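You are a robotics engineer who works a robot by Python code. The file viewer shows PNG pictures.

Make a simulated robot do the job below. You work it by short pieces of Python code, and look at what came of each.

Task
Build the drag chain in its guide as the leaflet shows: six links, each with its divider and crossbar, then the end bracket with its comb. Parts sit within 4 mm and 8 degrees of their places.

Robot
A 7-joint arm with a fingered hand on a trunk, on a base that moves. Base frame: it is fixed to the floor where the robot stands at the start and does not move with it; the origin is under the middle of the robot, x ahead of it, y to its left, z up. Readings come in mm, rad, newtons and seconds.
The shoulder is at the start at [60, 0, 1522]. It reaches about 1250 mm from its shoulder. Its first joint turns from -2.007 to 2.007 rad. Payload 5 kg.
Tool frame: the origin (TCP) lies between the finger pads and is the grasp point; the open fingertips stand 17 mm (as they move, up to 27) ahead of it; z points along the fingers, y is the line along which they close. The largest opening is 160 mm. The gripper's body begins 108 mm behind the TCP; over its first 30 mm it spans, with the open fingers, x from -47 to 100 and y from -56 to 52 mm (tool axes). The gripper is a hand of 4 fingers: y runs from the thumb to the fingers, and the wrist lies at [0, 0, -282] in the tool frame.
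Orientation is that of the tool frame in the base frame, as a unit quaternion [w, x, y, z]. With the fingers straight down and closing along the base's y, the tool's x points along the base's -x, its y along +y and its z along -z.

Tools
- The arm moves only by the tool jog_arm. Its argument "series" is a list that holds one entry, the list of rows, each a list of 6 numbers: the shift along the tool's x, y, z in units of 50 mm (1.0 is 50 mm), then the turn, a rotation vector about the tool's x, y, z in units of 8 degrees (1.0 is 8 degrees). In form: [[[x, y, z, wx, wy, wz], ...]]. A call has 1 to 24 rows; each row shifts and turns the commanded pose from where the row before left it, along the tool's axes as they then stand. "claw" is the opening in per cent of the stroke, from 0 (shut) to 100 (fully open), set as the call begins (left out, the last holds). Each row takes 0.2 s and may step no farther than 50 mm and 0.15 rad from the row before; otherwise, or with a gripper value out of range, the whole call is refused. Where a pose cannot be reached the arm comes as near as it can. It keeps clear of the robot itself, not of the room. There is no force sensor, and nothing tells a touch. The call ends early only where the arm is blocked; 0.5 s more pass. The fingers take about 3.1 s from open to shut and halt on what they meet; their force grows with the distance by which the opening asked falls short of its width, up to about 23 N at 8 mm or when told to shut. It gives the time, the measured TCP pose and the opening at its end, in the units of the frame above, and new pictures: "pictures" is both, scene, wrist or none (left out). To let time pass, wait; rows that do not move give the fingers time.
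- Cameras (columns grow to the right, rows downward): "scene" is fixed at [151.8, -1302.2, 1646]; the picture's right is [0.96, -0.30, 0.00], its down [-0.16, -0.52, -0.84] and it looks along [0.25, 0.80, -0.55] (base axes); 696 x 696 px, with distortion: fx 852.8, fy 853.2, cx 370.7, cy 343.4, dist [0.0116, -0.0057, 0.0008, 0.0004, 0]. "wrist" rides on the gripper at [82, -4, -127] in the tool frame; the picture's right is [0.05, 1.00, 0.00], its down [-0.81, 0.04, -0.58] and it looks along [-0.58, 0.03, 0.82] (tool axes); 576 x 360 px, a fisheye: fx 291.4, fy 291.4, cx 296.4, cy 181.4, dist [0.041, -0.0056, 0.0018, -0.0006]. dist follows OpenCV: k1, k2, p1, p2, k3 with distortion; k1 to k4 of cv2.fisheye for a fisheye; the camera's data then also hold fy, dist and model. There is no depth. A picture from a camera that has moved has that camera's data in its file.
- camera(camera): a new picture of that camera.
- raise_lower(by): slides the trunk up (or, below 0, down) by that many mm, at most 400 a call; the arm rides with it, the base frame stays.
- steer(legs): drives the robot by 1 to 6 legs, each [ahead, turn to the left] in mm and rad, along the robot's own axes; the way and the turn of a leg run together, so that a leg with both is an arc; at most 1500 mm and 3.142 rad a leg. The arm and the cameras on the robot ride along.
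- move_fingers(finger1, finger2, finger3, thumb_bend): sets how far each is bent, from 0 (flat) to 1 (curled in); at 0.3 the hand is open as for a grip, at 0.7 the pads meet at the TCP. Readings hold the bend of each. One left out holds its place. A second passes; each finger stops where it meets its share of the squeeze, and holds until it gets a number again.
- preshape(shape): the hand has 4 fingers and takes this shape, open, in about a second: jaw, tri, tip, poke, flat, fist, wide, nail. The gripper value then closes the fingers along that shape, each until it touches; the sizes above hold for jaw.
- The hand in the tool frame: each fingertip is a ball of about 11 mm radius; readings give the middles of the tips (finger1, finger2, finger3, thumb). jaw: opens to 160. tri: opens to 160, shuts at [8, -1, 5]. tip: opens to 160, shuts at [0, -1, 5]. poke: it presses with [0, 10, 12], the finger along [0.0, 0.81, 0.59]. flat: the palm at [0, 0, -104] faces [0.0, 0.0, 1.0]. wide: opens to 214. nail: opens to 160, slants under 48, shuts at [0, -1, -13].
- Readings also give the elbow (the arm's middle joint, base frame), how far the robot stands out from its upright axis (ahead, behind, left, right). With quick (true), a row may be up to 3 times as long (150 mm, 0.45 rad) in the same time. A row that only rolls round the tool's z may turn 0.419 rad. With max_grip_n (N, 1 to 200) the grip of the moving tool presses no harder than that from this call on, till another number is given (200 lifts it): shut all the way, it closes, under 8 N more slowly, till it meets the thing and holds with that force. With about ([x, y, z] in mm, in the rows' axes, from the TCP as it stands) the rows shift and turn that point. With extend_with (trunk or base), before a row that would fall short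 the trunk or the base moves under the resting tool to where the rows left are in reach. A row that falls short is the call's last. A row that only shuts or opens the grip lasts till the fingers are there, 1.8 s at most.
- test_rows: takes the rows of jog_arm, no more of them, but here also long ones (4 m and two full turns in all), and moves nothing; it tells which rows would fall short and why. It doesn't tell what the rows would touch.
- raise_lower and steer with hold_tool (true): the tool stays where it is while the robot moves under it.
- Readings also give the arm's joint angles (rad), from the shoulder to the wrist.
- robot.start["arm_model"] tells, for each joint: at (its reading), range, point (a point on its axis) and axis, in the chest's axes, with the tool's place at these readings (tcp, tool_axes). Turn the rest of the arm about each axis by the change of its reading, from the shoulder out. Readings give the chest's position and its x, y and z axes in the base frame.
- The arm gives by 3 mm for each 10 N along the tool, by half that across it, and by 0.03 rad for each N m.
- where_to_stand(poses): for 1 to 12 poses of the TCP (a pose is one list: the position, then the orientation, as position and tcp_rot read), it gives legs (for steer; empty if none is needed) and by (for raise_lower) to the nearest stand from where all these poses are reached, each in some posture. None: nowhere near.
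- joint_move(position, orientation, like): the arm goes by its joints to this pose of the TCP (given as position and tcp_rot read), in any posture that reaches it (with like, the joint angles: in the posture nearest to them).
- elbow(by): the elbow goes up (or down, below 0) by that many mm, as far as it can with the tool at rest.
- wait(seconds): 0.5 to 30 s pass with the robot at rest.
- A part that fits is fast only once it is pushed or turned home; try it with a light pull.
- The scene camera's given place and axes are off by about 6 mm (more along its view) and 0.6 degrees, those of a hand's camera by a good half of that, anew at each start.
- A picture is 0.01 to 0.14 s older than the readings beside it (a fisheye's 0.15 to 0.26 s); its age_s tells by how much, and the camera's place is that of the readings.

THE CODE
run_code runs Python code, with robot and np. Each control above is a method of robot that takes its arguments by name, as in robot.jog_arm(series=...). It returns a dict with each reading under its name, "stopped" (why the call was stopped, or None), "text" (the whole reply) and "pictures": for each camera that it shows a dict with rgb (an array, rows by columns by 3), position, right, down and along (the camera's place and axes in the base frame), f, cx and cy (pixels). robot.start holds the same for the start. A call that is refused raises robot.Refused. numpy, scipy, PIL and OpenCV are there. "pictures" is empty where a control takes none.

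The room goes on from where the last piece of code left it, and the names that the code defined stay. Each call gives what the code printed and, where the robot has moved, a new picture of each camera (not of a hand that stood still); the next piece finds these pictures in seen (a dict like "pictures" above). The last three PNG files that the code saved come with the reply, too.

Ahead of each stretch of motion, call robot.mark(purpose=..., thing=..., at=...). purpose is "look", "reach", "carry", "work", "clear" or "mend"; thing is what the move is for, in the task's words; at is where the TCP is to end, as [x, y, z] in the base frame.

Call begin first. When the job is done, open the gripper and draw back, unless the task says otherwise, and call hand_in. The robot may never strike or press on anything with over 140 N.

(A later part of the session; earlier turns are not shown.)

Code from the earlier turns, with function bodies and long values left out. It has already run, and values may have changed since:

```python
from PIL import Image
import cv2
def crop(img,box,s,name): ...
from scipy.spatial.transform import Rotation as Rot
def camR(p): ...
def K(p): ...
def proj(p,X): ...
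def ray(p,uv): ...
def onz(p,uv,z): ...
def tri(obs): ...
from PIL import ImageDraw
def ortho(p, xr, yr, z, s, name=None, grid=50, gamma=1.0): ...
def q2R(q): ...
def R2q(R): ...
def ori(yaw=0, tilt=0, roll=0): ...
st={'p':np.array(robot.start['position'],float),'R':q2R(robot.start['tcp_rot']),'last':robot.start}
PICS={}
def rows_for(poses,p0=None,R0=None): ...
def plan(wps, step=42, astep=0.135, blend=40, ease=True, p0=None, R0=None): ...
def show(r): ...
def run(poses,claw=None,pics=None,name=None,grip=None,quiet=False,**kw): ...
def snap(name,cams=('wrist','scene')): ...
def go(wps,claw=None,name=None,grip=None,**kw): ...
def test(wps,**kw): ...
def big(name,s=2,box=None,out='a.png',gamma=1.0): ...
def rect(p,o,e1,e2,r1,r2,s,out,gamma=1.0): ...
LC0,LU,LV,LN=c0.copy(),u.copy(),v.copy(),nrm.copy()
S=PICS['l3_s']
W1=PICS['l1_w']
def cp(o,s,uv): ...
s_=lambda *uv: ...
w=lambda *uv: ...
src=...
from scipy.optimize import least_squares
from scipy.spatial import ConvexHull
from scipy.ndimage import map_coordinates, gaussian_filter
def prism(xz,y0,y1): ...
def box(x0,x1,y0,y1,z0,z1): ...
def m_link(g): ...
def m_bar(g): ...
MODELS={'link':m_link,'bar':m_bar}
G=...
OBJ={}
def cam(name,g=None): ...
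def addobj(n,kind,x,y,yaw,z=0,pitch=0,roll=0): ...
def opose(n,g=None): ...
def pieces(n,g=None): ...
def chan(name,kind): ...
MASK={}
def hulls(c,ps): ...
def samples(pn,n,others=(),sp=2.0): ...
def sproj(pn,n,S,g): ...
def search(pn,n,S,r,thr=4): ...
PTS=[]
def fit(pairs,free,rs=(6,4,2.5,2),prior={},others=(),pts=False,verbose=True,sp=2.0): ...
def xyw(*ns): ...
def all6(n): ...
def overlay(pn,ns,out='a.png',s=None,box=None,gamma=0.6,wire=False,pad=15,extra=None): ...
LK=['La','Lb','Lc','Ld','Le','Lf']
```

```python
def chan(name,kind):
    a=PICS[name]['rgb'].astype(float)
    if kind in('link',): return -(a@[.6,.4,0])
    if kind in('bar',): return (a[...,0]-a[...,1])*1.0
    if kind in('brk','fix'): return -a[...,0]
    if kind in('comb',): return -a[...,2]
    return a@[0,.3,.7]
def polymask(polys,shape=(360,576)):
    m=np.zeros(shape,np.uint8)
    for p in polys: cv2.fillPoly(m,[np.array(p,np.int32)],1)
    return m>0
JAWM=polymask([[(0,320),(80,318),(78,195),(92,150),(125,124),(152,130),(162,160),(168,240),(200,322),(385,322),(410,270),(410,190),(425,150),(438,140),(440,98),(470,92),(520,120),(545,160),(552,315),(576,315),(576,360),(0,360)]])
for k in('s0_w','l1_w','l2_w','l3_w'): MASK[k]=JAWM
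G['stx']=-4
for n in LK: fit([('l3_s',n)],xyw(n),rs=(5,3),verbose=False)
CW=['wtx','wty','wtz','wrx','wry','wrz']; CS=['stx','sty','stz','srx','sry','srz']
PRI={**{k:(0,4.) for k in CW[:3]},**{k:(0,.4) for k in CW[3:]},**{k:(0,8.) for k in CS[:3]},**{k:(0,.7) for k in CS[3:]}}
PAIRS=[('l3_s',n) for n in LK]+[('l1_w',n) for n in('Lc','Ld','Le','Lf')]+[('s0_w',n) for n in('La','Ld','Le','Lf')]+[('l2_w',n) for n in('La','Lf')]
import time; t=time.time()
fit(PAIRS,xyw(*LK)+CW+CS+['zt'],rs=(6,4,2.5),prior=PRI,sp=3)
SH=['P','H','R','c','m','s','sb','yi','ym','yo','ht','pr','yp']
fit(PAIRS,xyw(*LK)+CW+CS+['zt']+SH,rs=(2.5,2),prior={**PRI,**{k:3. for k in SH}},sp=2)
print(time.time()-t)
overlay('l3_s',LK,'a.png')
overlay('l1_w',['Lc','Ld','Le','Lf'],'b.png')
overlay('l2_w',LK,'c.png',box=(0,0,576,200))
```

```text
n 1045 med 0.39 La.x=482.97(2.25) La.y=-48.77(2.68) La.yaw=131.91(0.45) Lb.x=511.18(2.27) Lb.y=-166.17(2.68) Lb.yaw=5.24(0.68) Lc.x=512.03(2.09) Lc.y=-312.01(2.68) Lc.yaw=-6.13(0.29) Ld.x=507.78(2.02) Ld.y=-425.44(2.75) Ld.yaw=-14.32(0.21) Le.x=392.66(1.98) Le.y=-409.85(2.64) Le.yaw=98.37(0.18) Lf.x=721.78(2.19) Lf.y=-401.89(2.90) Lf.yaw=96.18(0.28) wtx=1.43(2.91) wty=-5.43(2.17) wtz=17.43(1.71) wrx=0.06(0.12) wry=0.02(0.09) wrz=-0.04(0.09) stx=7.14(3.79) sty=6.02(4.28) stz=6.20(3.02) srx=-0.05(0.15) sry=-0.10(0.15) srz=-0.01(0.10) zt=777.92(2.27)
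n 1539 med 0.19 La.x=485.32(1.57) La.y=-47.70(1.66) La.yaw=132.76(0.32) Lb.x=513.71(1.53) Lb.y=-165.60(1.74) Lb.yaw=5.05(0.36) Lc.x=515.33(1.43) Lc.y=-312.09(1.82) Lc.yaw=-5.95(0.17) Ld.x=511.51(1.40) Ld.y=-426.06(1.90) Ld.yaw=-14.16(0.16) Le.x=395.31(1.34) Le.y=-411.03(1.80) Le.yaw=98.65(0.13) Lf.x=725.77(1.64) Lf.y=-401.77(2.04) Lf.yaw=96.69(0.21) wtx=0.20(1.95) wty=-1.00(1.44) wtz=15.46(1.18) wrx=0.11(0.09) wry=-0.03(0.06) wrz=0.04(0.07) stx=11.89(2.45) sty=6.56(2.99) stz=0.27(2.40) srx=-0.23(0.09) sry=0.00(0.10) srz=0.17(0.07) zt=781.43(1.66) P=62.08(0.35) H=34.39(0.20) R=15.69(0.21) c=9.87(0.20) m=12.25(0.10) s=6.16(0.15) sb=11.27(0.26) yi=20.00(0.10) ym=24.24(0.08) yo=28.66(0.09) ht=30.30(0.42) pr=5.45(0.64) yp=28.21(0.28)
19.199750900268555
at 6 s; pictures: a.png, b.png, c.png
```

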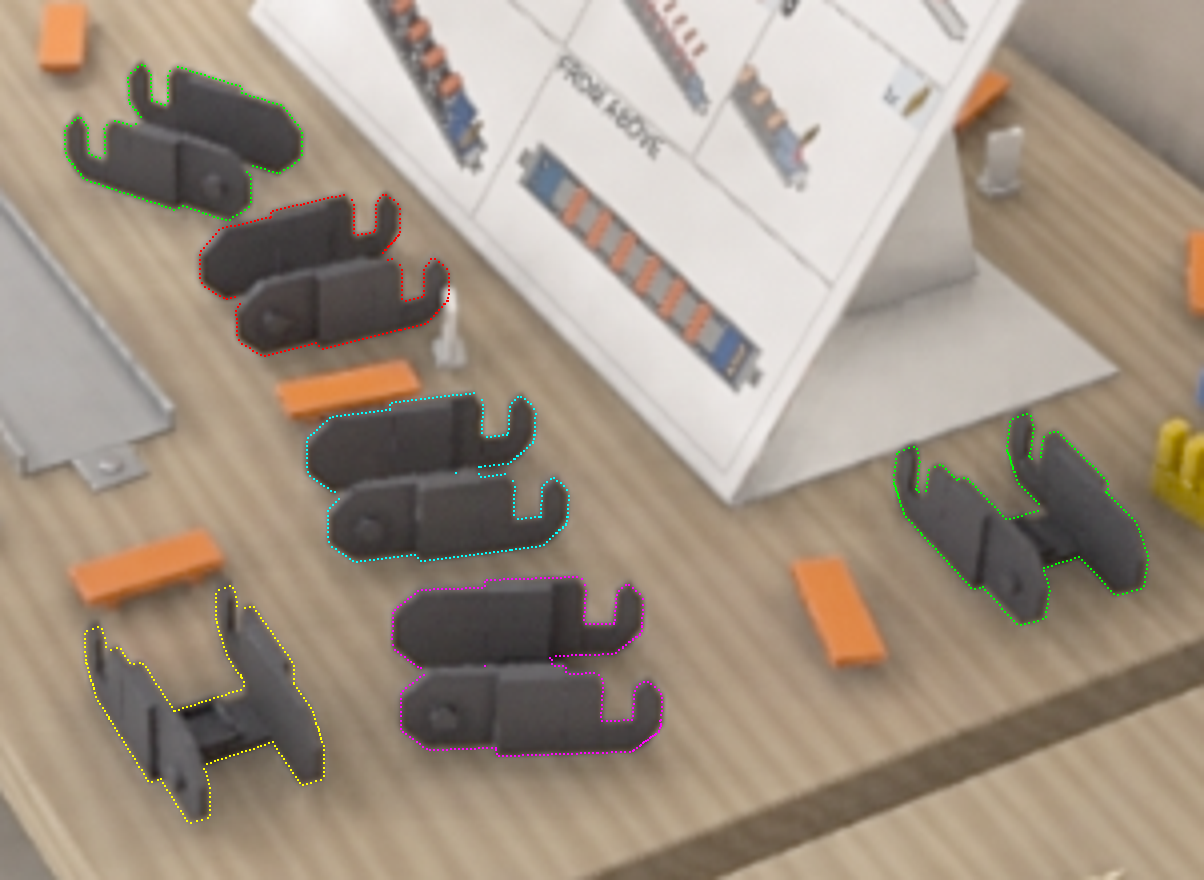

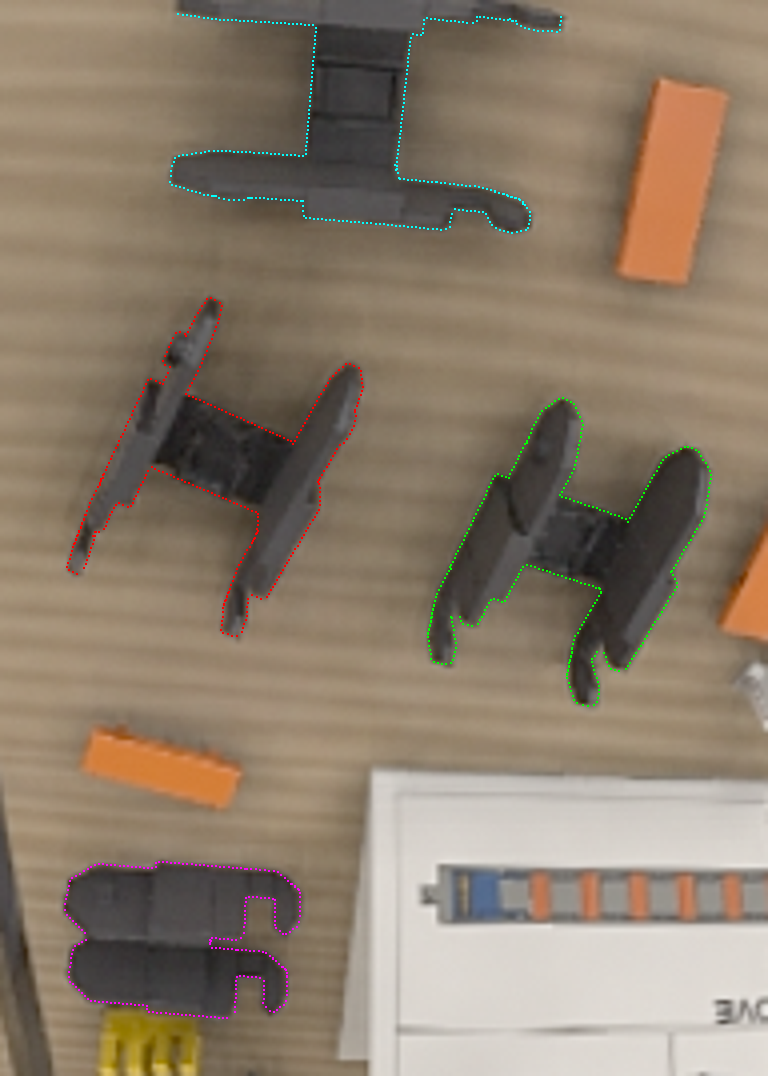

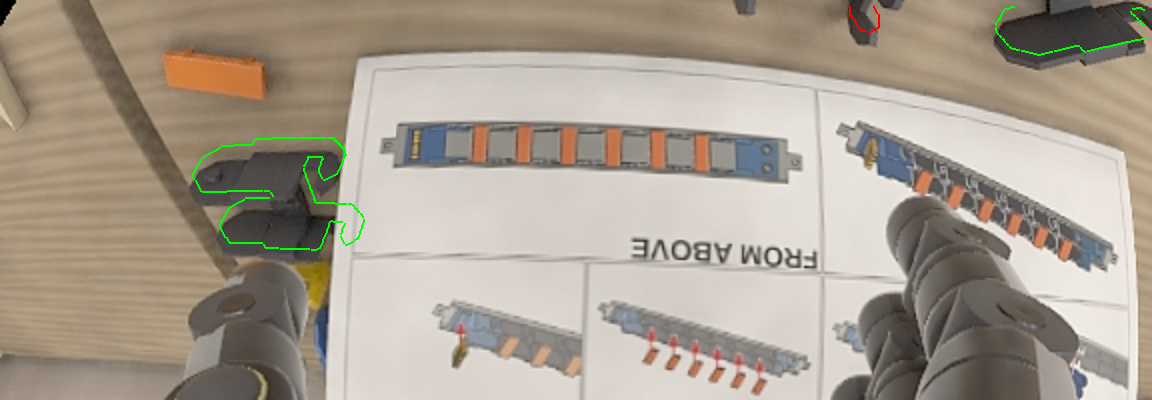

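```python
snap('l3b')
PICS['s0_w']['tcp']=np.array(robot.start['position']); PICS['s0_w']['q']=robot.start['tcp_rot']
for k in('s0_w','l1_w','l2_w','l3_w','l3b_w'):
    p=PICS[k]; R=q2R(p['q']); print(k,p['position'],R.inv().apply(p['position']-p['tcp']),R.inv().apply(p['along'])*100,R.inv().apply(p['right'])*100,p['age_s'])
a=PICS['l3_w']['rgb'][20:250,170:400,1].astype(np.float32); b=PICS['l3b_w']['rgb'][20:250,170:400,1].astype(np.float32)
print(cv2.phaseCorrelate(a,b), np.abs(a-b).mean())
r=robot.camera(camera='wrist'); print(r['text'])
```

```text
s0_w [ 217.3 -676.8 1246.6] [  81.24   -5.2  -129.16] [-57.45   2.97  81.8 ] [ 5.08 99.87 -0.06] 0.231
l1_w [ 339.6 -439.4 1120.7] [  82.44   -5.67 -127.63] [-57.54   2.84  81.74] [ 4.99 99.87  0.04] 0.242
l2_w [ 464.2 -266.  1038. ] [  80.99   -4.86 -128.08] [-57.75   2.85  81.59] [ 5.07 99.87  0.09] 0.215
l3_w [ 444.9  -77.3 1037.2] [  81.49   -4.88 -127.53] [-57.63   3.11  81.67] [ 5.56 99.85  0.13] 0.245
l3b_w [ 444.9  -77.3 1037.2] [  81.49   -4.88 -127.53] [-57.63   3.11  81.67] [ 5.56 99.85  0.13] 0.245
((-0.003976549597553003, -0.00225782251560247), 1.0009345767233107) 1.2608885
taken
at 6 s; pictures: none, as the robot has not moved
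```

```python
def rectimg(pn,o,e1,e2,r1,r2,s):
    p=cam(pn); a=np.arange(r1[0],r1[1],1/s); b=np.arange(r2[0],r2[1],1/s); A,B=np.meshgrid(a,b)
    P=o+A.reshape(-1,1)*e1+B.reshape(-1,1)*e2; uv=proj(p,P).astype(np.float32); U=uv[:,0].reshape(A.shape); V=uv[:,1].reshape(A.shape)
    img=cv2.remap(p['rgb'].astype(np.float32).mean(2),U,V,cv2.INTER_CUBIC)
    good=np.ones(p['rgb'].shape[:2],np.float32); good[:4]=0;good[-4:]=0;good[:,:4]=0;good[:,-4:]=0
    if pn in MASK: good[MASK[pn]]=0
    return img,cv2.remap(good,U,V,cv2.INTER_NEAREST)>0,U,V,P.reshape(*A.shape,3)
for k in CW+CS: G[k]=0.
G['zt']=790
MASK['l1_s']=polymask([[(300,0),(450,0),(450,300),(460,470),(380,470),(280,330)]],(696,696))
MASK['l3_s']=polymask([[(290,0),(390,0),(395,220),(430,290),(405,305),(340,265),(295,250),(280,120)]],(696,696))
views=['l2_w','l3_w','l1_w','l3_s']
RI={v:rectimg(v,LC0,-LU,-LV,(-440,20),(-315,15),1.5) for v in views}
PTS.clear(); names=[]; hw=18; sr=16
for ref in('l2_w','l3_w'):
    img,good,U,V,P=RI[ref]; m=cv2.erode(good.astype(np.uint8),np.ones((2*hw+1,2*hw+1),np.uint8)); m[:hw+sr+2]=0;m[-hw-sr-2:]=0;m[:,:hw+sr+2]=0;m[:,-hw-sr-2:]=0
    fs=cv2.goodFeaturesToTrack(cv2.GaussianBlur(img,(0,0),1.5),22,0.03,40,mask=m,blockSize=11).reshape(-1,2).astype(int)
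    for x,y in fs:
        ob=[(ref,np.array([U[y,x],V[y,x]]))]; T=cv2.GaussianBlur(img,(0,0),1.2)[y-hw:y+hw+1,x-hw:x+hw+1]
        for v in views:
            if v==ref: continue
            i2,g2,U2,V2,_=RI[v]; Wn=i2[y-hw-sr:y+hw+sr+1,x-hw-sr:x+hw+sr+1]
            c=cv2.matchTemplate(Wn,T,cv2.TM_CCOEFF_NORMED); j,i=np.unravel_index(c.argmax(),c.shape)
            if c.max()<0.88 or min(i,j)<1 or max(i,j)>2*sr-1: continue
            xx=x+i-sr; yy=y+j-sr
            if not g2[yy-hw:yy+hw+1,xx-hw:xx+hw+1].all(): continue
            xx+=.5*(c[j,i-1]-c[j,i+1])/(c[j,i-1]-2*c[j,i]+c[j,i+1]); yy+=.5*(c[j-1,i]-c[j+1,i])/(c[j-1,i]-2*c[j,i]+c[j+1,i])
            ob.append((v,np.array([map_coordinates(U2,[[yy],[xx]],order=1)[0],map_coordinates(V2,[[yy],[xx]],order=1)[0]])))
        if len(ob)>=3:
            nm='p%d'%len(names); names.append(nm); X,e=tri([(cam(v),uv) for v,uv in ob]); G[nm+'.x'],G[nm+'.y'],G[nm+'.z']=X-[0,0,G['zt']]
            PTS.extend((v,nm,uv) for v,uv in ob); print(nm,X,[v for v,_ in ob],np.array(e).ravel())
def picvars(*pns):
    pr={}
    for pn in pns:
        for k,s in zip(('dx','dy','dz','ax','ay','az'),(.6,.6,.6,.15,.15,.15)):
            G.setdefault(pn+'.'+k,0.); pr[pn+'.'+k]=(0,s*2)
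    return pr
```

```text
p0 [ 678.21 -279.16  907.78] ['l2_w', 'l3_w', 'l1_w'] [ 3.3 -0.7 -1.3 -0.6 -1.3  0.9]
p1 [ 678.33 -280.01  907.75] ['l3_w', 'l2_w', 'l1_w'] [-1.3 -0.5  3.3 -0.7 -1.3  0.9]
at 6 s; pictures: none, as the robot has not moved
```

```python
LC1=LC0-8*LN
RI={v:rectimg(v,LC1,-LU,-LV,(-460,40),(-335,35),1.5) for v in views}
PTS.clear(); names=[]; hw=16; sr=18; used=[]
for ref in('l2_w','l3_w'):
    img,good,U,V,P=RI[ref]; m=cv2.erode(good.astype(np.uint8),np.ones((2*hw+1,2*hw+1),np.uint8)); m[:75]=0;m[-hw-sr-2:]=0;m[:,:hw+sr+2]=0;m[:,-hw-sr-2:]=0
    fs=cv2.goodFeaturesToTrack(cv2.GaussianBlur(img,(0,0),1.5),25,0.02,35,mask=m,blockSize=11).reshape(-1,2).astype(int)
    for x,y in fs:
        if any(np.hypot(x-a,y-b)<25 for a,b in used): continue
        ob=[(ref,np.array([U[y,x],V[y,x]]))]; T=cv2.GaussianBlur(img,(0,0),1.5)[y-hw:y+hw+1,x-hw:x+hw+1]
        for v in views:
            if v==ref: continue
            i2,g2,U2,V2,_=RI[v]; Wn=cv2.GaussianBlur(i2,(0,0),1.0)[y-hw-sr:y+hw+sr+1,x-hw-sr:x+hw+sr+1]
            c=cv2.matchTemplate(Wn,T,cv2.TM_CCOEFF_NORMED); j,i=np.unravel_index(c.argmax(),c.shape)
            if c.max()<0.85 or min(i,j)<1 or max(i,j)>2*sr-1: continue
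            xx=x+i-sr; yy=y+j-sr
            if not g2[yy-hw:yy+hw+1,xx-hw:xx+hw+1].all(): continue
            xx+=.5*(c[j,i-1]-c[j,i+1])/(c[j,i-1]-2*c[j,i]+c[j,i+1]); yy+=.5*(c[j-1,i]-c[j+1,i])/(c[j-1,i]-2*c[j,i]+c[j+1,i])
            ob.append((v,np.array([map_coordinates(U2,[[yy],[xx]],order=1)[0],map_coordinates(V2,[[yy],[xx]],order=1)[0]])))
        if len(ob)>=3:
            used.append((x,y)); nm='p%d'%len(names); names.append(nm); X,e=tri([(cam(v),uv) for v,uv in ob]); G[nm+'.x'],G[nm+'.y'],G[nm+'.z']=X-[0,0,G['zt']]
            PTS.extend((v,nm,uv) for v,uv in ob); print(nm,X,[v for v,_ in ob],np.array(e).ravel())
Image.fromarray(np.clip(np.vstack([np.hstack([RI[v][0] for v in views[:2]]),np.hstack([RI[v][0] for v in views[2:]])]),0,255).astype(np.uint8)).save('a.png')
```

```text
p0 [ 599.23 -101.35  827.96] ['l2_w', 'l3_w', 'l3_s'] [ 1.9 -2.9 -0.5 -4.7  3.3 -2.4]
p1 [ 594.33 -119.37  813.66] ['l2_w', 'l3_w', 'l3_s'] [ 2.1 -2.6 -0.5 -4.4  3.4 -2. ]
p2 [ 678.35 -279.43  907.98] ['l2_w', 'l3_w', 'l1_w'] [ 3.3 -0.8 -1.3 -0.5 -1.3  0.9]
p3 [ 612.46 -147.18  837.99] ['l2_w', 'l3_w', 'l3_s'] [ 2.6 -3.3 -1.3 -4.5  3.5 -2.5]
p4 [ 645.86 -316.93  840.06] ['l2_w', 'l3_w', 'l1_w'] [ 3.6  0.1 -1.5 -0.2 -1.3  0.2]
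p5 [ 702.16 -299.26  943.65] ['l2_w', 'l3_w', 'l1_w'] [ 3.2 -0.9 -1.4 -0.8 -1.1  1.2]
p6 [547.84  88.35 783.51] ['l2_w', 'l3_w', 'l3_s'] [-1.2 -2.3  1.9 -3.3  2.1 -2.4]
p7 [ 625.27 -346.34  794.22] ['l2_w', 'l3_w', 'l1_w'] [ 3.4 -0.4 -1.4 -0.7 -1.4  0.8]
at 6 s; pictures: a.png
```

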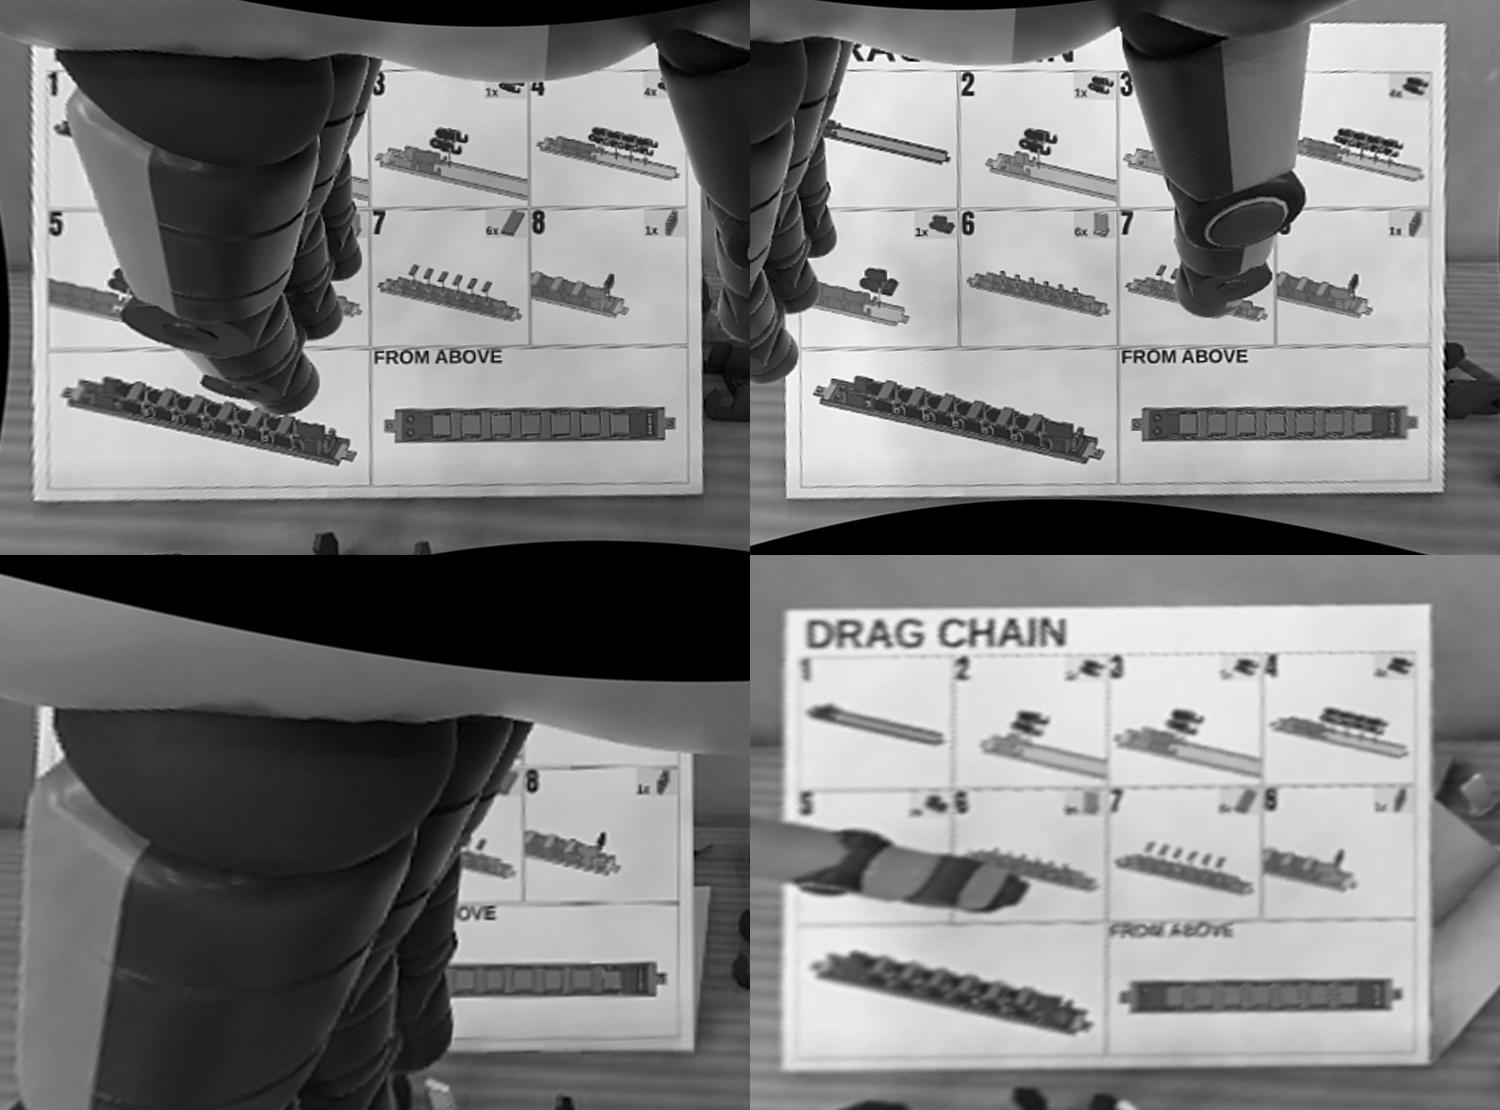

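```python
G['wf']=1.0; G['wk']=0.0; G['sf']=1.0; G['sk']=0.0
def cam(name,g=None):
    g=G if g is None else g; p=dict(PICS[name]); c=name[-1]
    if 'R0' not in p: PICS[name]['R0']=p['R0']=camR(p)
    R=p['R0']
    p['position']=p['position']+np.array([g[c+'tx'],g[c+'ty'],g[c+'tz']])@R
    R=cv2.Rodrigues(np.radians([g[c+'rx'],g[c+'ry'],g[c+'rz']]))[0]@R
    if name+'.dx' in g:
        p['position']=p['position']+np.array([g[name+'.dx'],g[name+'.dy'],g[name+'.dz']])
        R=cv2.Rodrigues(np.radians([g[name+'.ax'],g[name+'.ay'],g[name+'.az']]))[0]@R
    p['f']=p['f']*g[c+'f']; p['fy']=p['fy']*g[c+'f']; p['dist']=p['dist'].copy(); p['dist'][0]+=g[c+'k']
    p['right'],p['down'],p['along']=R; p['Rm']=R; return p
def camR(p):
    if 'Rm' in p: return p['Rm']
    M=np.array([p['right'],p['down'],p['along']],float); u,s,vt=np.linalg.svd(M); return u@vt
PV=[n+'.'+k for n in names for k in 'xyz']
pp=picvars('s0_w','l1_w','l2_w','l3_w')
for n in LK: fit([('l3_s',n)],xyw(n),rs=(8,5,3),verbose=False)
PAIRS=[('l3_s',n) for n in LK]+[('l1_w',n) for n in('Lc','Ld','Le','Lf')]+[('s0_w',n) for n in('La','Ld','Le','Lf')]+[('l2_w',n) for n in('La','Lf')]
fit(PAIRS,xyw(*LK)+CW+CS+['zt']+PV,rs=(8,6,4,2.5),prior=PRI,sp=4,pts=True)
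fit(PAIRS,xyw(*LK)+CW+CS+['zt']+PV+SH+list(pp),rs=(3,2),prior={**PRI,**pp,**{k:3. for k in SH}},sp=4,pts=True)
for pn,nm,uv in PTS: print(pn,nm,proj(cam(pn),[G[nm+'.x'],G[nm+'.y'],G['zt']+G[nm+'.z']])[0]-uv,end=';')
overlay('l1_w',['Lc','Ld','Le','Lf'],'b.png')
overlay('l2_w',LK,'c.png',box=(0,0,576,200))
overlay('s0_w',LK,'a.png',box=(370,90,576,280))
```

```text
n 818 med 0.22 La.x=485.82(1.80) La.y=-69.11(2.71) La.yaw=132.82(0.29) Lb.x=513.61(1.82) Lb.y=-187.19(2.80) Lb.yaw=4.75(0.48) Lc.x=514.83(1.77) Lc.y=-333.45(2.85) Lc.yaw=-6.03(0.23) Ld.x=510.53(1.75) Ld.y=-447.35(2.89) Ld.yaw=-14.20(0.20) Le.x=394.34(1.72) Le.y=-432.05(2.84) Le.yaw=98.45(0.18) Lf.x=730.42(2.07) Lf.y=-420.75(2.93) Lf.yaw=102.62(0.49) wtx=-18.80(3.13) wty=-0.56(1.46) wtz=0.32(1.25) wrx=0.84(0.12) wry=0.26(0.06) wrz=0.02(0.06) stx=15.71(3.42) sty=7.68(3.70) stz=-21.50(3.04) srx=-0.29(0.11) sry=-0.10(0.11) srz=-0.05(0.11) zt=795.50(1.49) p0.x=611.37(1.76) p0.y=-119.37(2.86) p0.z=34.36(0.75) p1.x=606.68(1.80) p1.y=-137.67(2.85) p1.z=19.34(0.78) p2.x=684.54(1.77) p2.y=-297.21(2.99) p2.z=115.92(0.58) p3.x=625.31(1.77) p3.y=-165.62(2.86) p3.z=43.62(0.68) p4.x=652.91(1.83) p4.y=-334.45(2.95) p4.z=46.60(0.66) p5.x=708.03(1.72) p5.y=-317.21(3.03) p5.z=151.84(0.58) p6.x=556.04(1.86) p6.y=64.45(2.96) p6.z=-2.94(1.12) p7.x=633.16(1.89) p7.y=-363.62(2.93) p7.z=0.92(0.75)
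n 950 med 0.17 La.x=477.63(2.44) La.y=-52.49(2.90) La.yaw=132.62(0.33) Lb.x=505.57(2.37) Lb.y=-169.95(2.79) Lb.yaw=4.75(0.50) Lc.x=506.53(2.24) Lc.y=-315.75(2.62) Lc.yaw=-6.03(0.26) Ld.x=502.36(2.19) Ld.y=-428.86(2.60) Ld.yaw=-14.34(0.24) Le.x=386.92(2.12) Le.y=-413.49(2.54) Le.yaw=98.49(0.22) Lf.x=715.44(2.55) Lf.y=-405.27(2.81) Lf.yaw=96.44(0.26) wtx=0.40(2.40) wty=0.38(2.03) wtz=-0.59(2.23) wrx=0.06(0.15) wry=0.13(0.15) wrz=-0.03(0.14) stx=1.03(3.10) sty=-1.30(3.07) stz=-4.83(4.25) srx=-0.28(0.11) sry=-0.17(0.13) srz=0.07(0.12) zt=797.11(2.78) p0.x=595.97(2.60) p0.y=-109.73(2.76) p0.z=41.93(0.99) p1.x=591.19(2.57) p1.y=-127.14(2.74) p1.z=27.99(1.01) p2.x=670.74(2.49) p2.y=-281.91(2.69) p2.z=116.46(0.76) p3.x=609.34(2.54) p3.y=-153.59(2.70) p3.z=50.73(0.87) p4.x=639.51(2.46) p4.y=-318.52(2.70) p4.z=49.92(0.86) p5.x=694.32(2.52) p5.y=-301.30(2.71) p5.z=150.87(0.77) p6.x=543.59(2.93) p6.y=65.69(3.78) p6.z=6.39(2.19) p7.x=619.81(2.46) p7.y=-347.06(2.72) p7.z=5.69(1.00) P=61.48(0.45) H=34.42(0.26) R=15.81(0.27) c=9.83(0.26) m=12.14(0.14) s=6.09(0.18) sb=11.37(0.28) yi=19.79(0.14) ym=24.12(0.12) yo=28.46(0.14) ht=30.36(0.40) pr=5.55(0.84) yp=27.98(0.31) s0_w.dx=-0.02(0.68) s0_w.dy=0.01(0.69) s0_w.dz=0.00(0.69) s0_w.ax=0.02(0.14) s0_w.ay=-0.02(0.12) s0_w.az=-0.05(0.12) l1_w.dx=0.41(0.79) l1_w.dy=0.10(0.63) l1_w.dz=0.03(0.65) l1_w.ax=0.14(0.16) l1_w.ay=0.04(0.12) l1_w.az=0.01(0.12) l2_w.dx=-0.18(0.65) l2_w.dy=-0.02(0.68) l2_w.dz=-0.62(1.03) l2_w.ax=-0.01(0.14) l2_w.ay=0.03(0.13) l2_w.az=-0.05(0.11) l3_w.dx=-0.13(0.66) l3_w.dy=-9.99(1.54) l3_w.dz=0.32(0.85) l3_w.ax=-0.07(0.18) l3_w.ay=0.01(0.15) l3_w.az=0.08(0.14)
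l2_w p0 [ 0.05 -0.01];l3_w p0 [-0.02  0.01];l3_s p0 [0.05 0.05];l2_w p1 [0.08 0.04];l3_w p1 [-0.03 -0.01];l3_s p1 [0.04 0.13];l2_w p2 [-0.05 -0.06];l3_w p2 [0.03 0.16];l1_w p2 [ 0.06 -0.09];l2_w p3 [-0.04 -0.1 ];l3_w p3 [0.02 0.09];l3_s p3 [-0.05 -0.05];l2_w p4 [0.1  0.07];l3_w p4 [-0.08  0.01];l1_w p4 [-0.08 -0.66];l2_w p5 [-0.08  0.08];l3_w p5 [ 0.06 -0.06];l1_w p5 [ 0.06 -0.05];l2_w p6 [-0.05 -0.04];l3_w p6 [ 0.04 -0.07];l3_s p6 [ 0.13 -0.24];l2_w p7 [0.02 0.02];l3_w p7 [-0.02 -0.18];l1_w p7 [-0.05  0.48];
at 6 s; pictures: b.png, c.png, a.png
```

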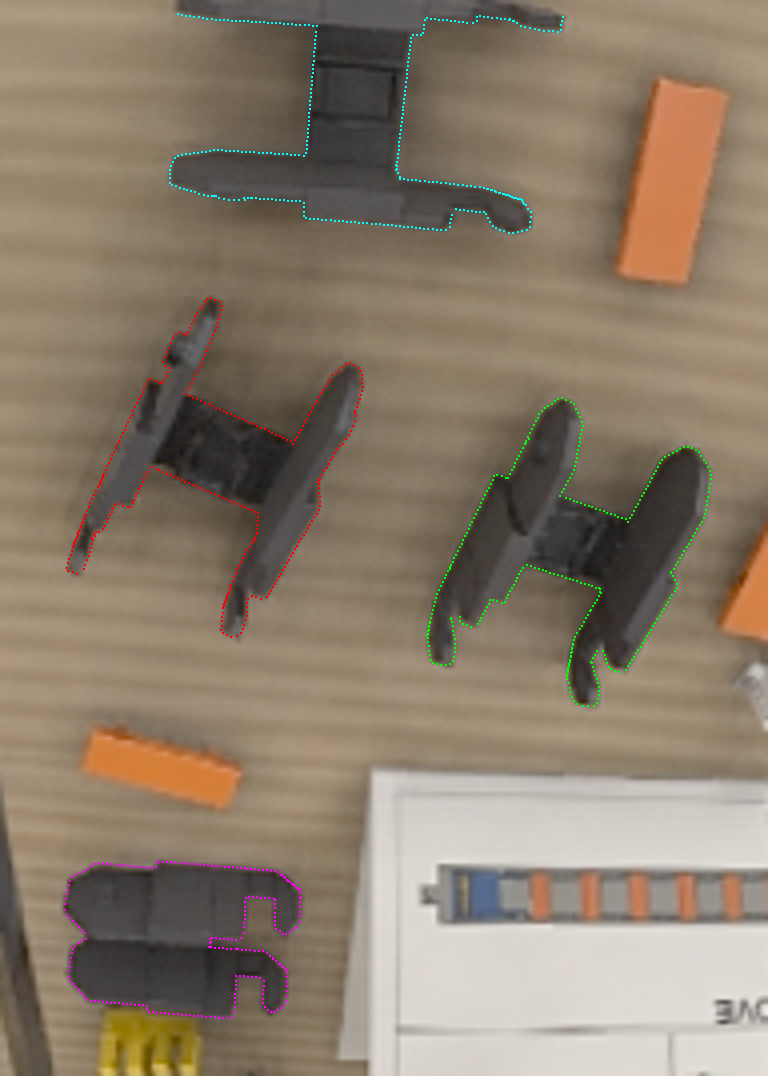

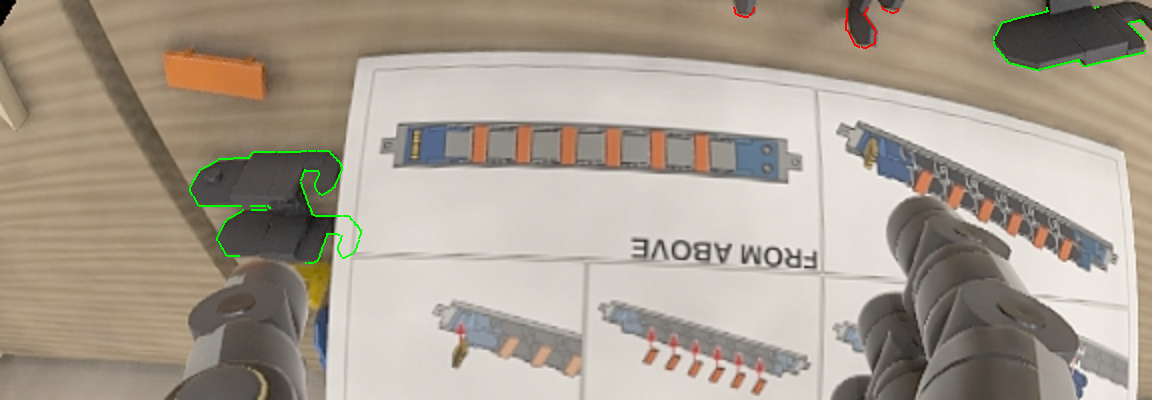

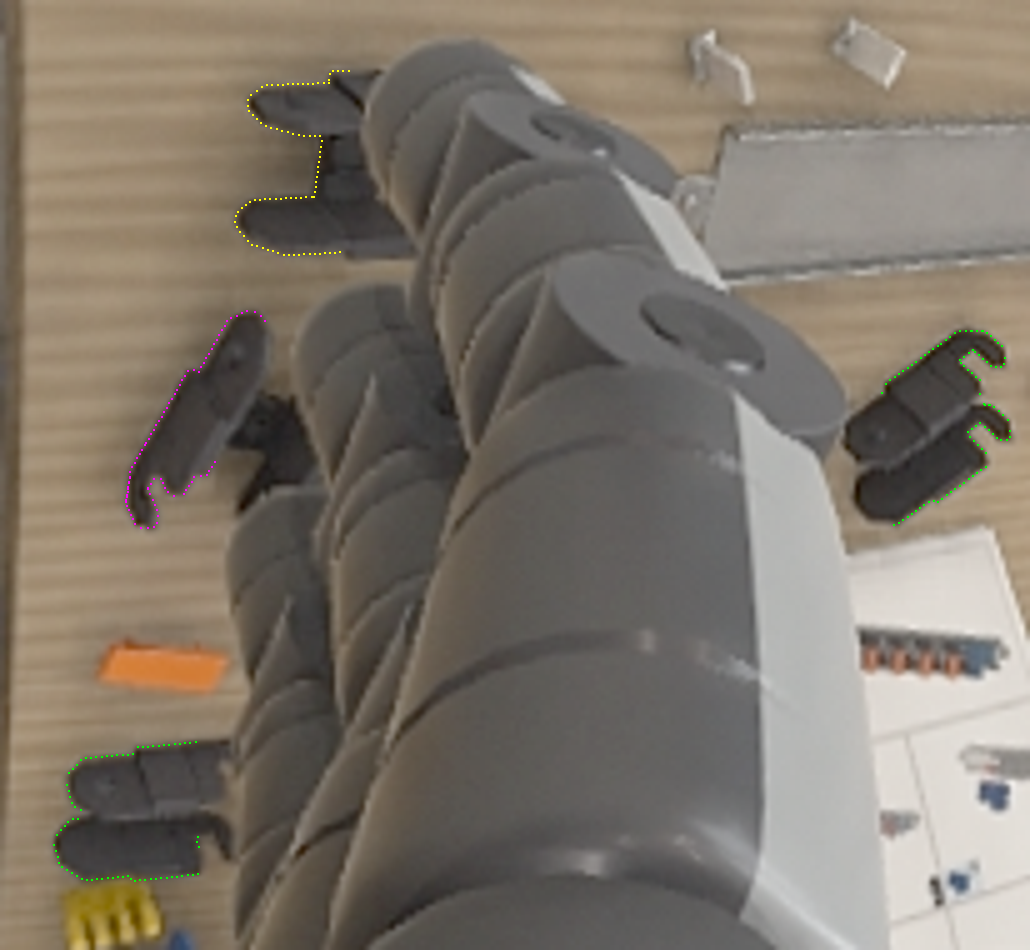

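```python
r=robot.wait(seconds=0.5); st['last']=r; show(r); snap('l3c')
b=PICS['l3c_w']['rgb'][20:250,170:400,1].astype(np.float32)
print(cv2.phaseCorrelate(a.astype(np.float32) if hasattr(a,'shape') and a.shape==b.shape else PICS['l3_w']['rgb'][20:250,170:400,1].astype(np.float32),b))
for k in('l3_w','l3c_w'):
    p=PICS[k]; R=q2R(p['q']); print(k,p['position'],R.inv().apply(p['position']-p['tcp']),R.inv().apply(p['along'])*100,R.inv().apply(p['right'])*100,p['age_s'])
print(r['text'])
```

```text
t 6.3 pos [572.5 -50.6 960.6] err [ 0.96 -0.28  0.12] rot err(deg, base) [ 0.26 -0.02 -0.27] gap 160.0 stopped None
((-14.529645415410585, -2.4559521544503724), 0.6820862336291207)
l3_w [ 444.9  -77.3 1037.2] [  81.49   -4.88 -127.53] [-57.63   3.11  81.67] [ 5.56 99.85  0.13] 0.245
l3c_w [ 442.7  -77.5 1036.8] [  83.3    -4.23 -128.15] [-57.72   2.98  81.61] [ 5.38 99.86  0.15] 0.22
time: 6.3
position: [572.5, -50.6, 960.6]
tcp_rot: [0.233, -0.082, 0.969, 0.022]
finger_gap: 160.0
shape: jaw
bend: [0.3, 0.3, 0.3, 0.3]
fingertips: [[30.1, 89.8, 5.8], [0.6, 90.6, 5.0], [-29.7, 90.3, 6.0], [-0.1, -91.6, 3.5]]
joint angles: [0.319, 1.199, 0.12, 2.234, -0.147, -0.719, -1.908]
elbow: [519.8, -142.8, 1662.5]
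trunk travel left (down, up): [-877.0, 113.0]
robot x, y, heading: [-3.2, 0.3, 0.002]
stands out: [607.0, 310.0, 350.0, 350.0]
chest position: [0.2, -0.5, 1520.8]
chest axes: [[1.0, 0.0001, -0.0001], [-0.0001, 1.0, 0.0001], [0.0001, -0.0001, 1.0]]
at 6 s; pictures: scene, wrist
```

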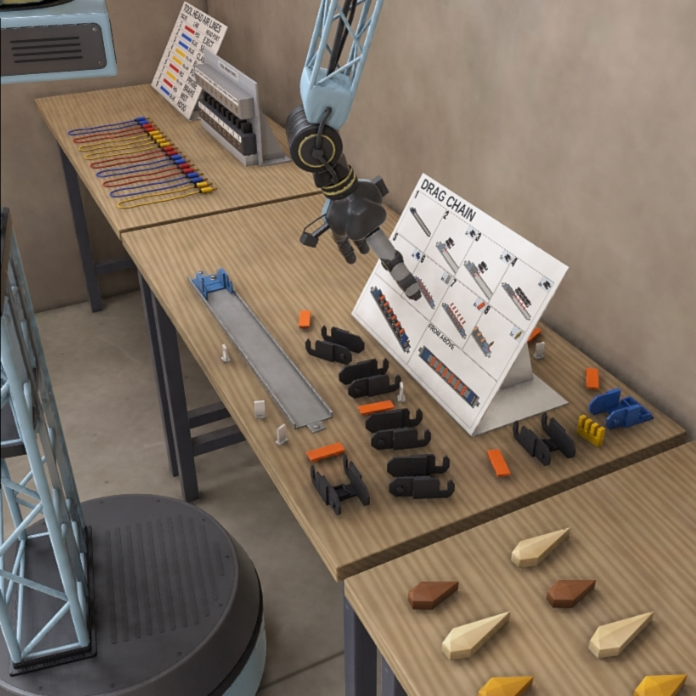

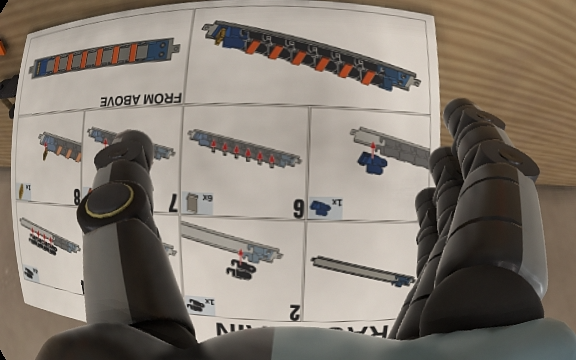

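```python
def snap(name,cams=('wrist','scene'),wait=True):
    if wait: st['last']=robot.wait(seconds=0.5)
    for c in cams:
        r=robot.camera(camera=c); pc=dict(r['pictures'][c]); L=st['last']
        pc['tcp']=np.array(L['position']); pc['q']=L['tcp_rot']; pc['tips']=L.get('fingertips'); pc['cmd']=(st['p'].copy(),st['R']); pc['joints']=L.get('joint angles'); pc['read']={k:v for k,v in L.items() if k not in('pictures','text')}
        PICS[name+'_'+c[0]]=pc
robot.mark(purpose='reach',thing='link 1',at=[478,-52,818])
r=robot.preshape(shape='tip'); st['last']=r; print(r['text'])
```

```text
time: 7.2
position: [572.5, -50.7, 960.6]
tcp_rot: [0.233, -0.082, 0.969, 0.022]
finger_gap: 160.0
shape: tip
bend: [0.02, 0.3, 0.02, 0.24]
fingertips: [[29.6, 123.4, -14.1], [0.6, 90.6, 5.0], [-29.8, 124.0, -14.4], [-0.5, -93.3, 4.2]]
joint angles: [0.319, 1.199, 0.12, 2.234, -0.148, -0.717, -1.908]
elbow: [519.8, -142.8, 1662.5]
trunk travel left (down, up): [-877.0, 113.0]
robot x, y, heading: [-3.2, 0.3, 0.002]
stands out: [607.0, 310.0, 350.0, 350.0]
chest position: [0.3, -0.4, 1520.8]
chest axes: [[1.0, 0.0, -0.0001], [0.0, 1.0, 0.0], [0.0001, 0.0, 1.0]]
at 7 s; pictures: scene, wrist
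```

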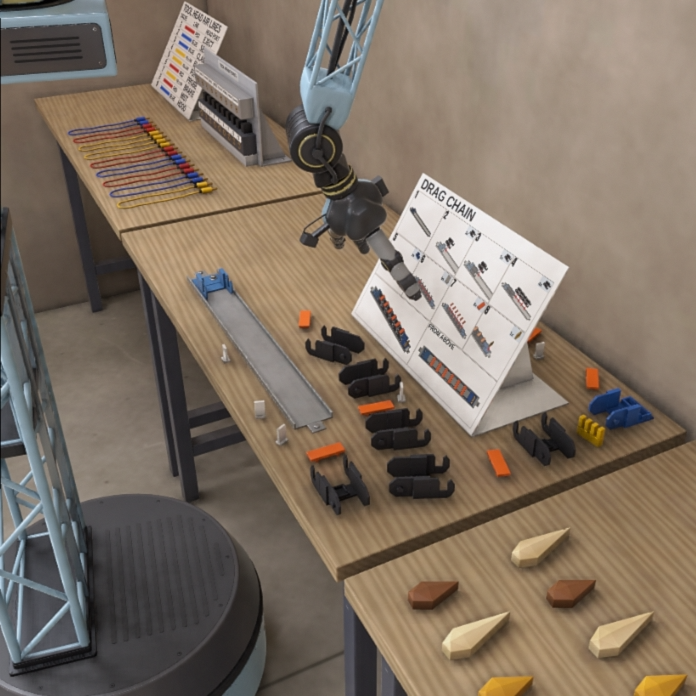

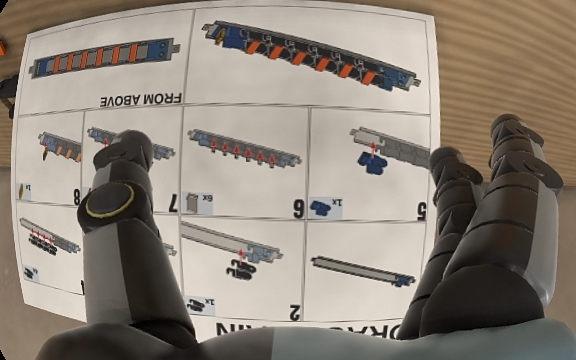

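```python
robot.mark(purpose='reach',thing='link 1',at=[501,-170,830])
go([((501,-170,890),ori(4.8))],claw=44,name='p1')
print(st['last']['text'])
overlay('p1_w',LK[:3],'a.png',box=(0,0,576,360),s=2.5)
```

```text
t 8.6 pos [ 500.8 -169.9  890.5] err [-0.2  0.1  0.5] rot err(deg, base) [ 0.33  0.24 -0.1 ] gap 98.2 stopped None
time: 9.2
position: [500.9, -170.1, 890.4]
tcp_rot: [-0.002, -0.042, 0.999, 0.003]
finger_gap: 71.6
shape: tip
bend: [0.01, 0.53, 0.01, 0.51]
fingertips: [[30.5, 125.2, -15.4], [0.5, 44.2, 6.2], [-30.1, 124.3, -14.6], [0.2, -49.9, 3.7]]
joint angles: [0.358, 1.258, -0.012, 2.009, -0.122, -0.12, -1.894]
elbow: [514.8, -169.8, 1632.0]
trunk travel left (down, up): [-877.0, 113.0]
robot x, y, heading: [-3.2, 0.3, 0.002]
stands out: [608.0, 310.0, 350.0, 350.0]
chest position: [-0.3, 0.6, 1522.3]
chest axes: [[1.0, 0.0, -0.0001], [0.0, 1.0, 0.0], [0.0001, 0.0, 1.0]]
at 9 s; pictures: scene, wrist, a.png
```

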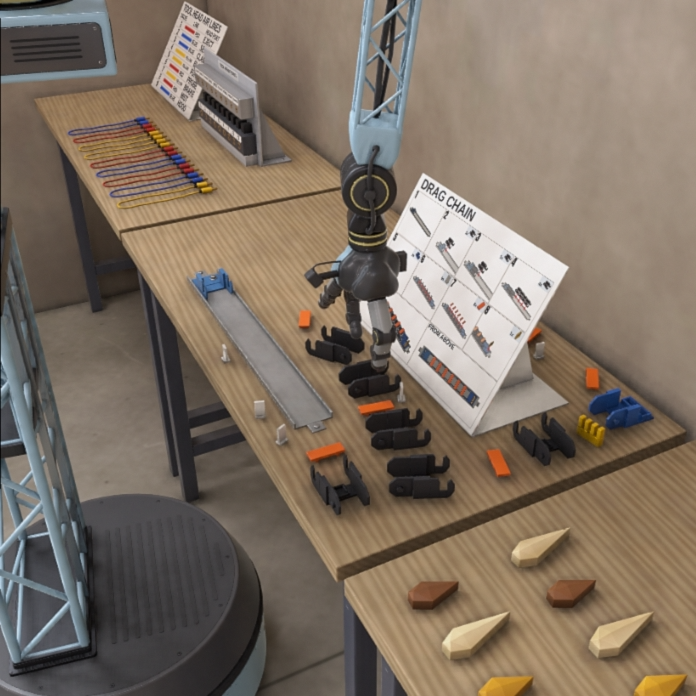

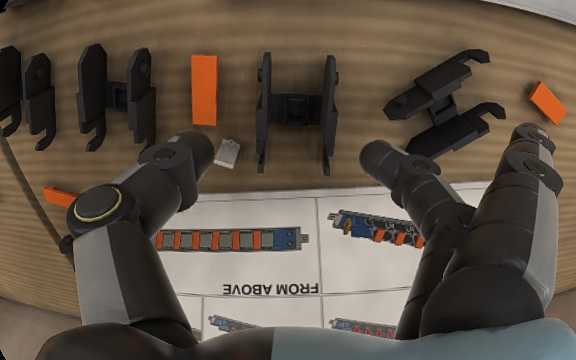

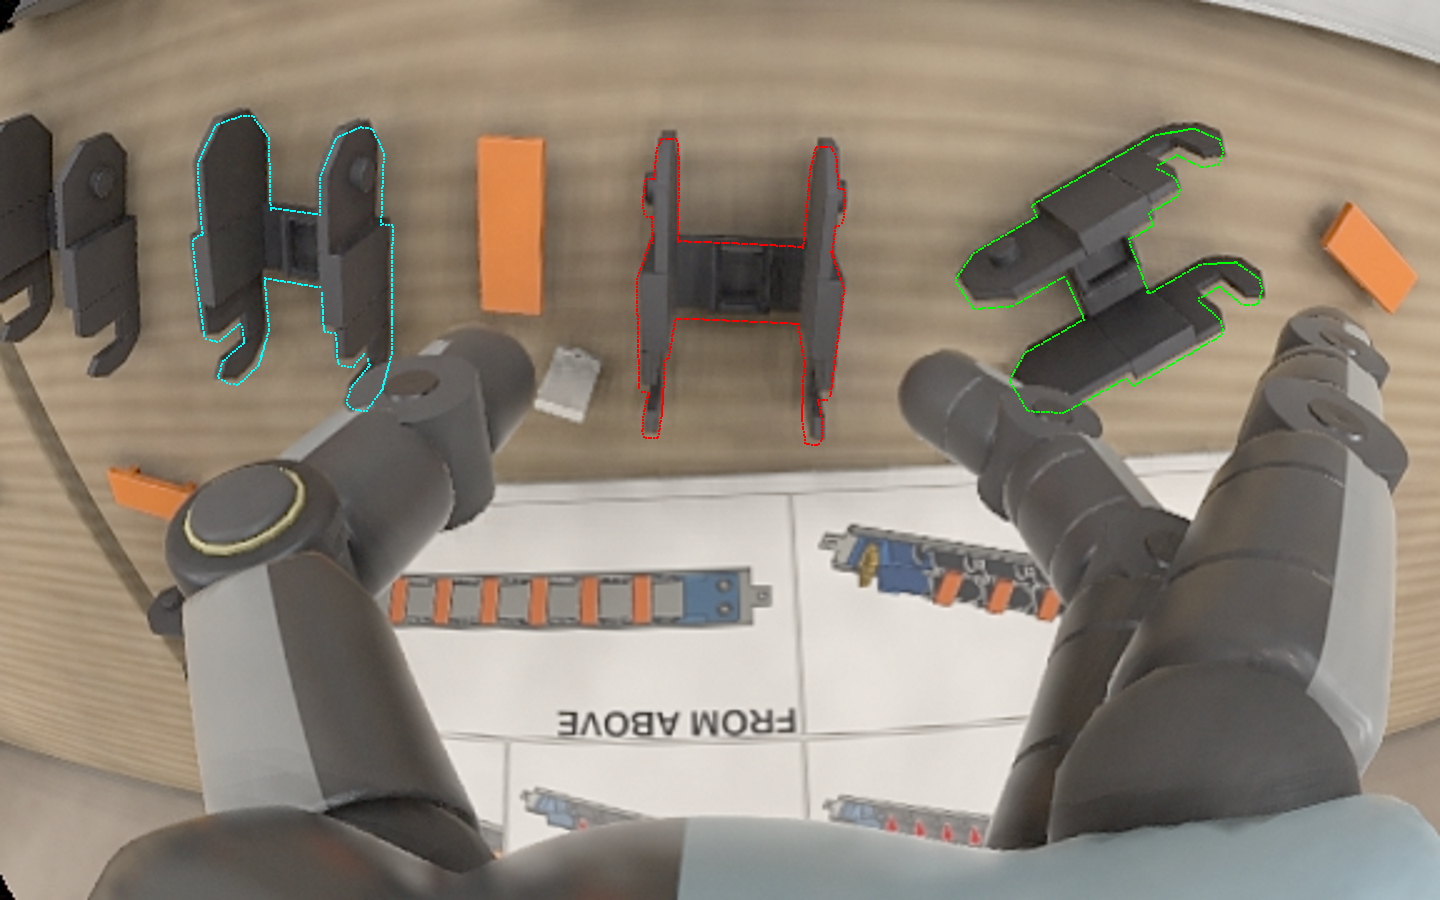

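```python
def toolpose(pn):
    p=PICS[pn]; return p['tcp'],q2R(p['q'])
# nominal camera in tool frame (mean of readings)
def camtool_samples():
    T=[];Rs=[]
    for k,p in PICS.items():
        if k.endswith('_w') and 'q' in p:
            R=q2R(p['q']); T.append(R.inv().apply(p['position']-p['tcp'])); Rs.append(R.inv()*Rot.from_matrix(camR(p).T))
    return np.mean(T,0),Rot.concatenate(Rs).mean()
CT,CR=camtool_samples(); print(CT,CR.as_matrix().T*100)
def toolcam(pn,g=None):
    g=G if g is None else g; p=dict(PICS[pn]); R=CR.as_matrix().T
    p['position']=CT+np.array([g['wtx'],g['wty'],g['wtz']])@R
    p['Rm']=cv2.Rodrigues(np.radians([g['wrx'],g['wry'],g['wrz']]))[0]@R; return p
tc=toolcam('p1_w')
def onx(p,uv,x):
    d=ray(p,uv); t=(x-p['position'][0])/d[:,0]; return p['position']+d*t[:,None]
w=lambda *uv: cp((0,0),2.5,uv)
for nm,uv,x in[('f2 dip',(1050,415),13),('f2 pip',(1160,545),14),('th ip',(418,383),13),('th mp',(240,512),16),('f1 dip',(1335,338),43),('f1 pip',(1338,415),44),('f2 dip outer',(1100,425),12),('f2 dip in',(980,470),12)]: print(nm,onx(tc,w(*uv),x))
def ballcirc(c,r,campos,n=60):
    d=c-campos; L=np.linalg.norm(d); d/=L; a=np.cross(d,[0,0,1.]); a/=np.linalg.norm(a); b=np.cross(d,a); t=np.arange(n)*2*np.pi/n
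    return c-d*r*r/L+r*np.sqrt(1-r*r/L/L)*(np.outer(np.cos(t),a)+np.outer(np.sin(t),b))
def drawtips(pn,out='b.png',s=5,box=(150,90,440,210)):
    tc=toolcam(pn); im=big(pn,s,box,out,0.5); d=ImageDraw.Draw(im)
    for c in np.array(PICS[pn]['tips']):
        for u,v in (proj(tc,ballcirc(c,11,tc['position']))+.5-box[:2])*s: d.rectangle([u-.5,v-.5,u+.5,v+.5],fill=(0,255,0))
    im.save(out)
drawtips('p1_w')
big('p1_w',9,(245,40,350,185),'c.png',0.45)
```

```text
[  81.93   -4.78 -127.83] [[  5.25  99.86   0.09]
 [-81.54   4.34 -57.72]
 [-57.65   2.96  81.66]]
f2 dip [[ 13.    59.56 -13.  ]]
f2 pip [[ 14.    65.05 -52.25]]
th ip [[ 13.   -64.64 -11.49]]
th mp [[ 16.   -78.03 -56.11]]
f1 dip [[ 43.   108.91 -27.22]]
f1 pip [[ 44.    80.64 -59.09]]
f2 dip outer [[ 12.    70.94 -13.95]]
f2 dip in [[ 12.    39.79 -31.13]]
at 9 s; pictures: b.png, c.png
```

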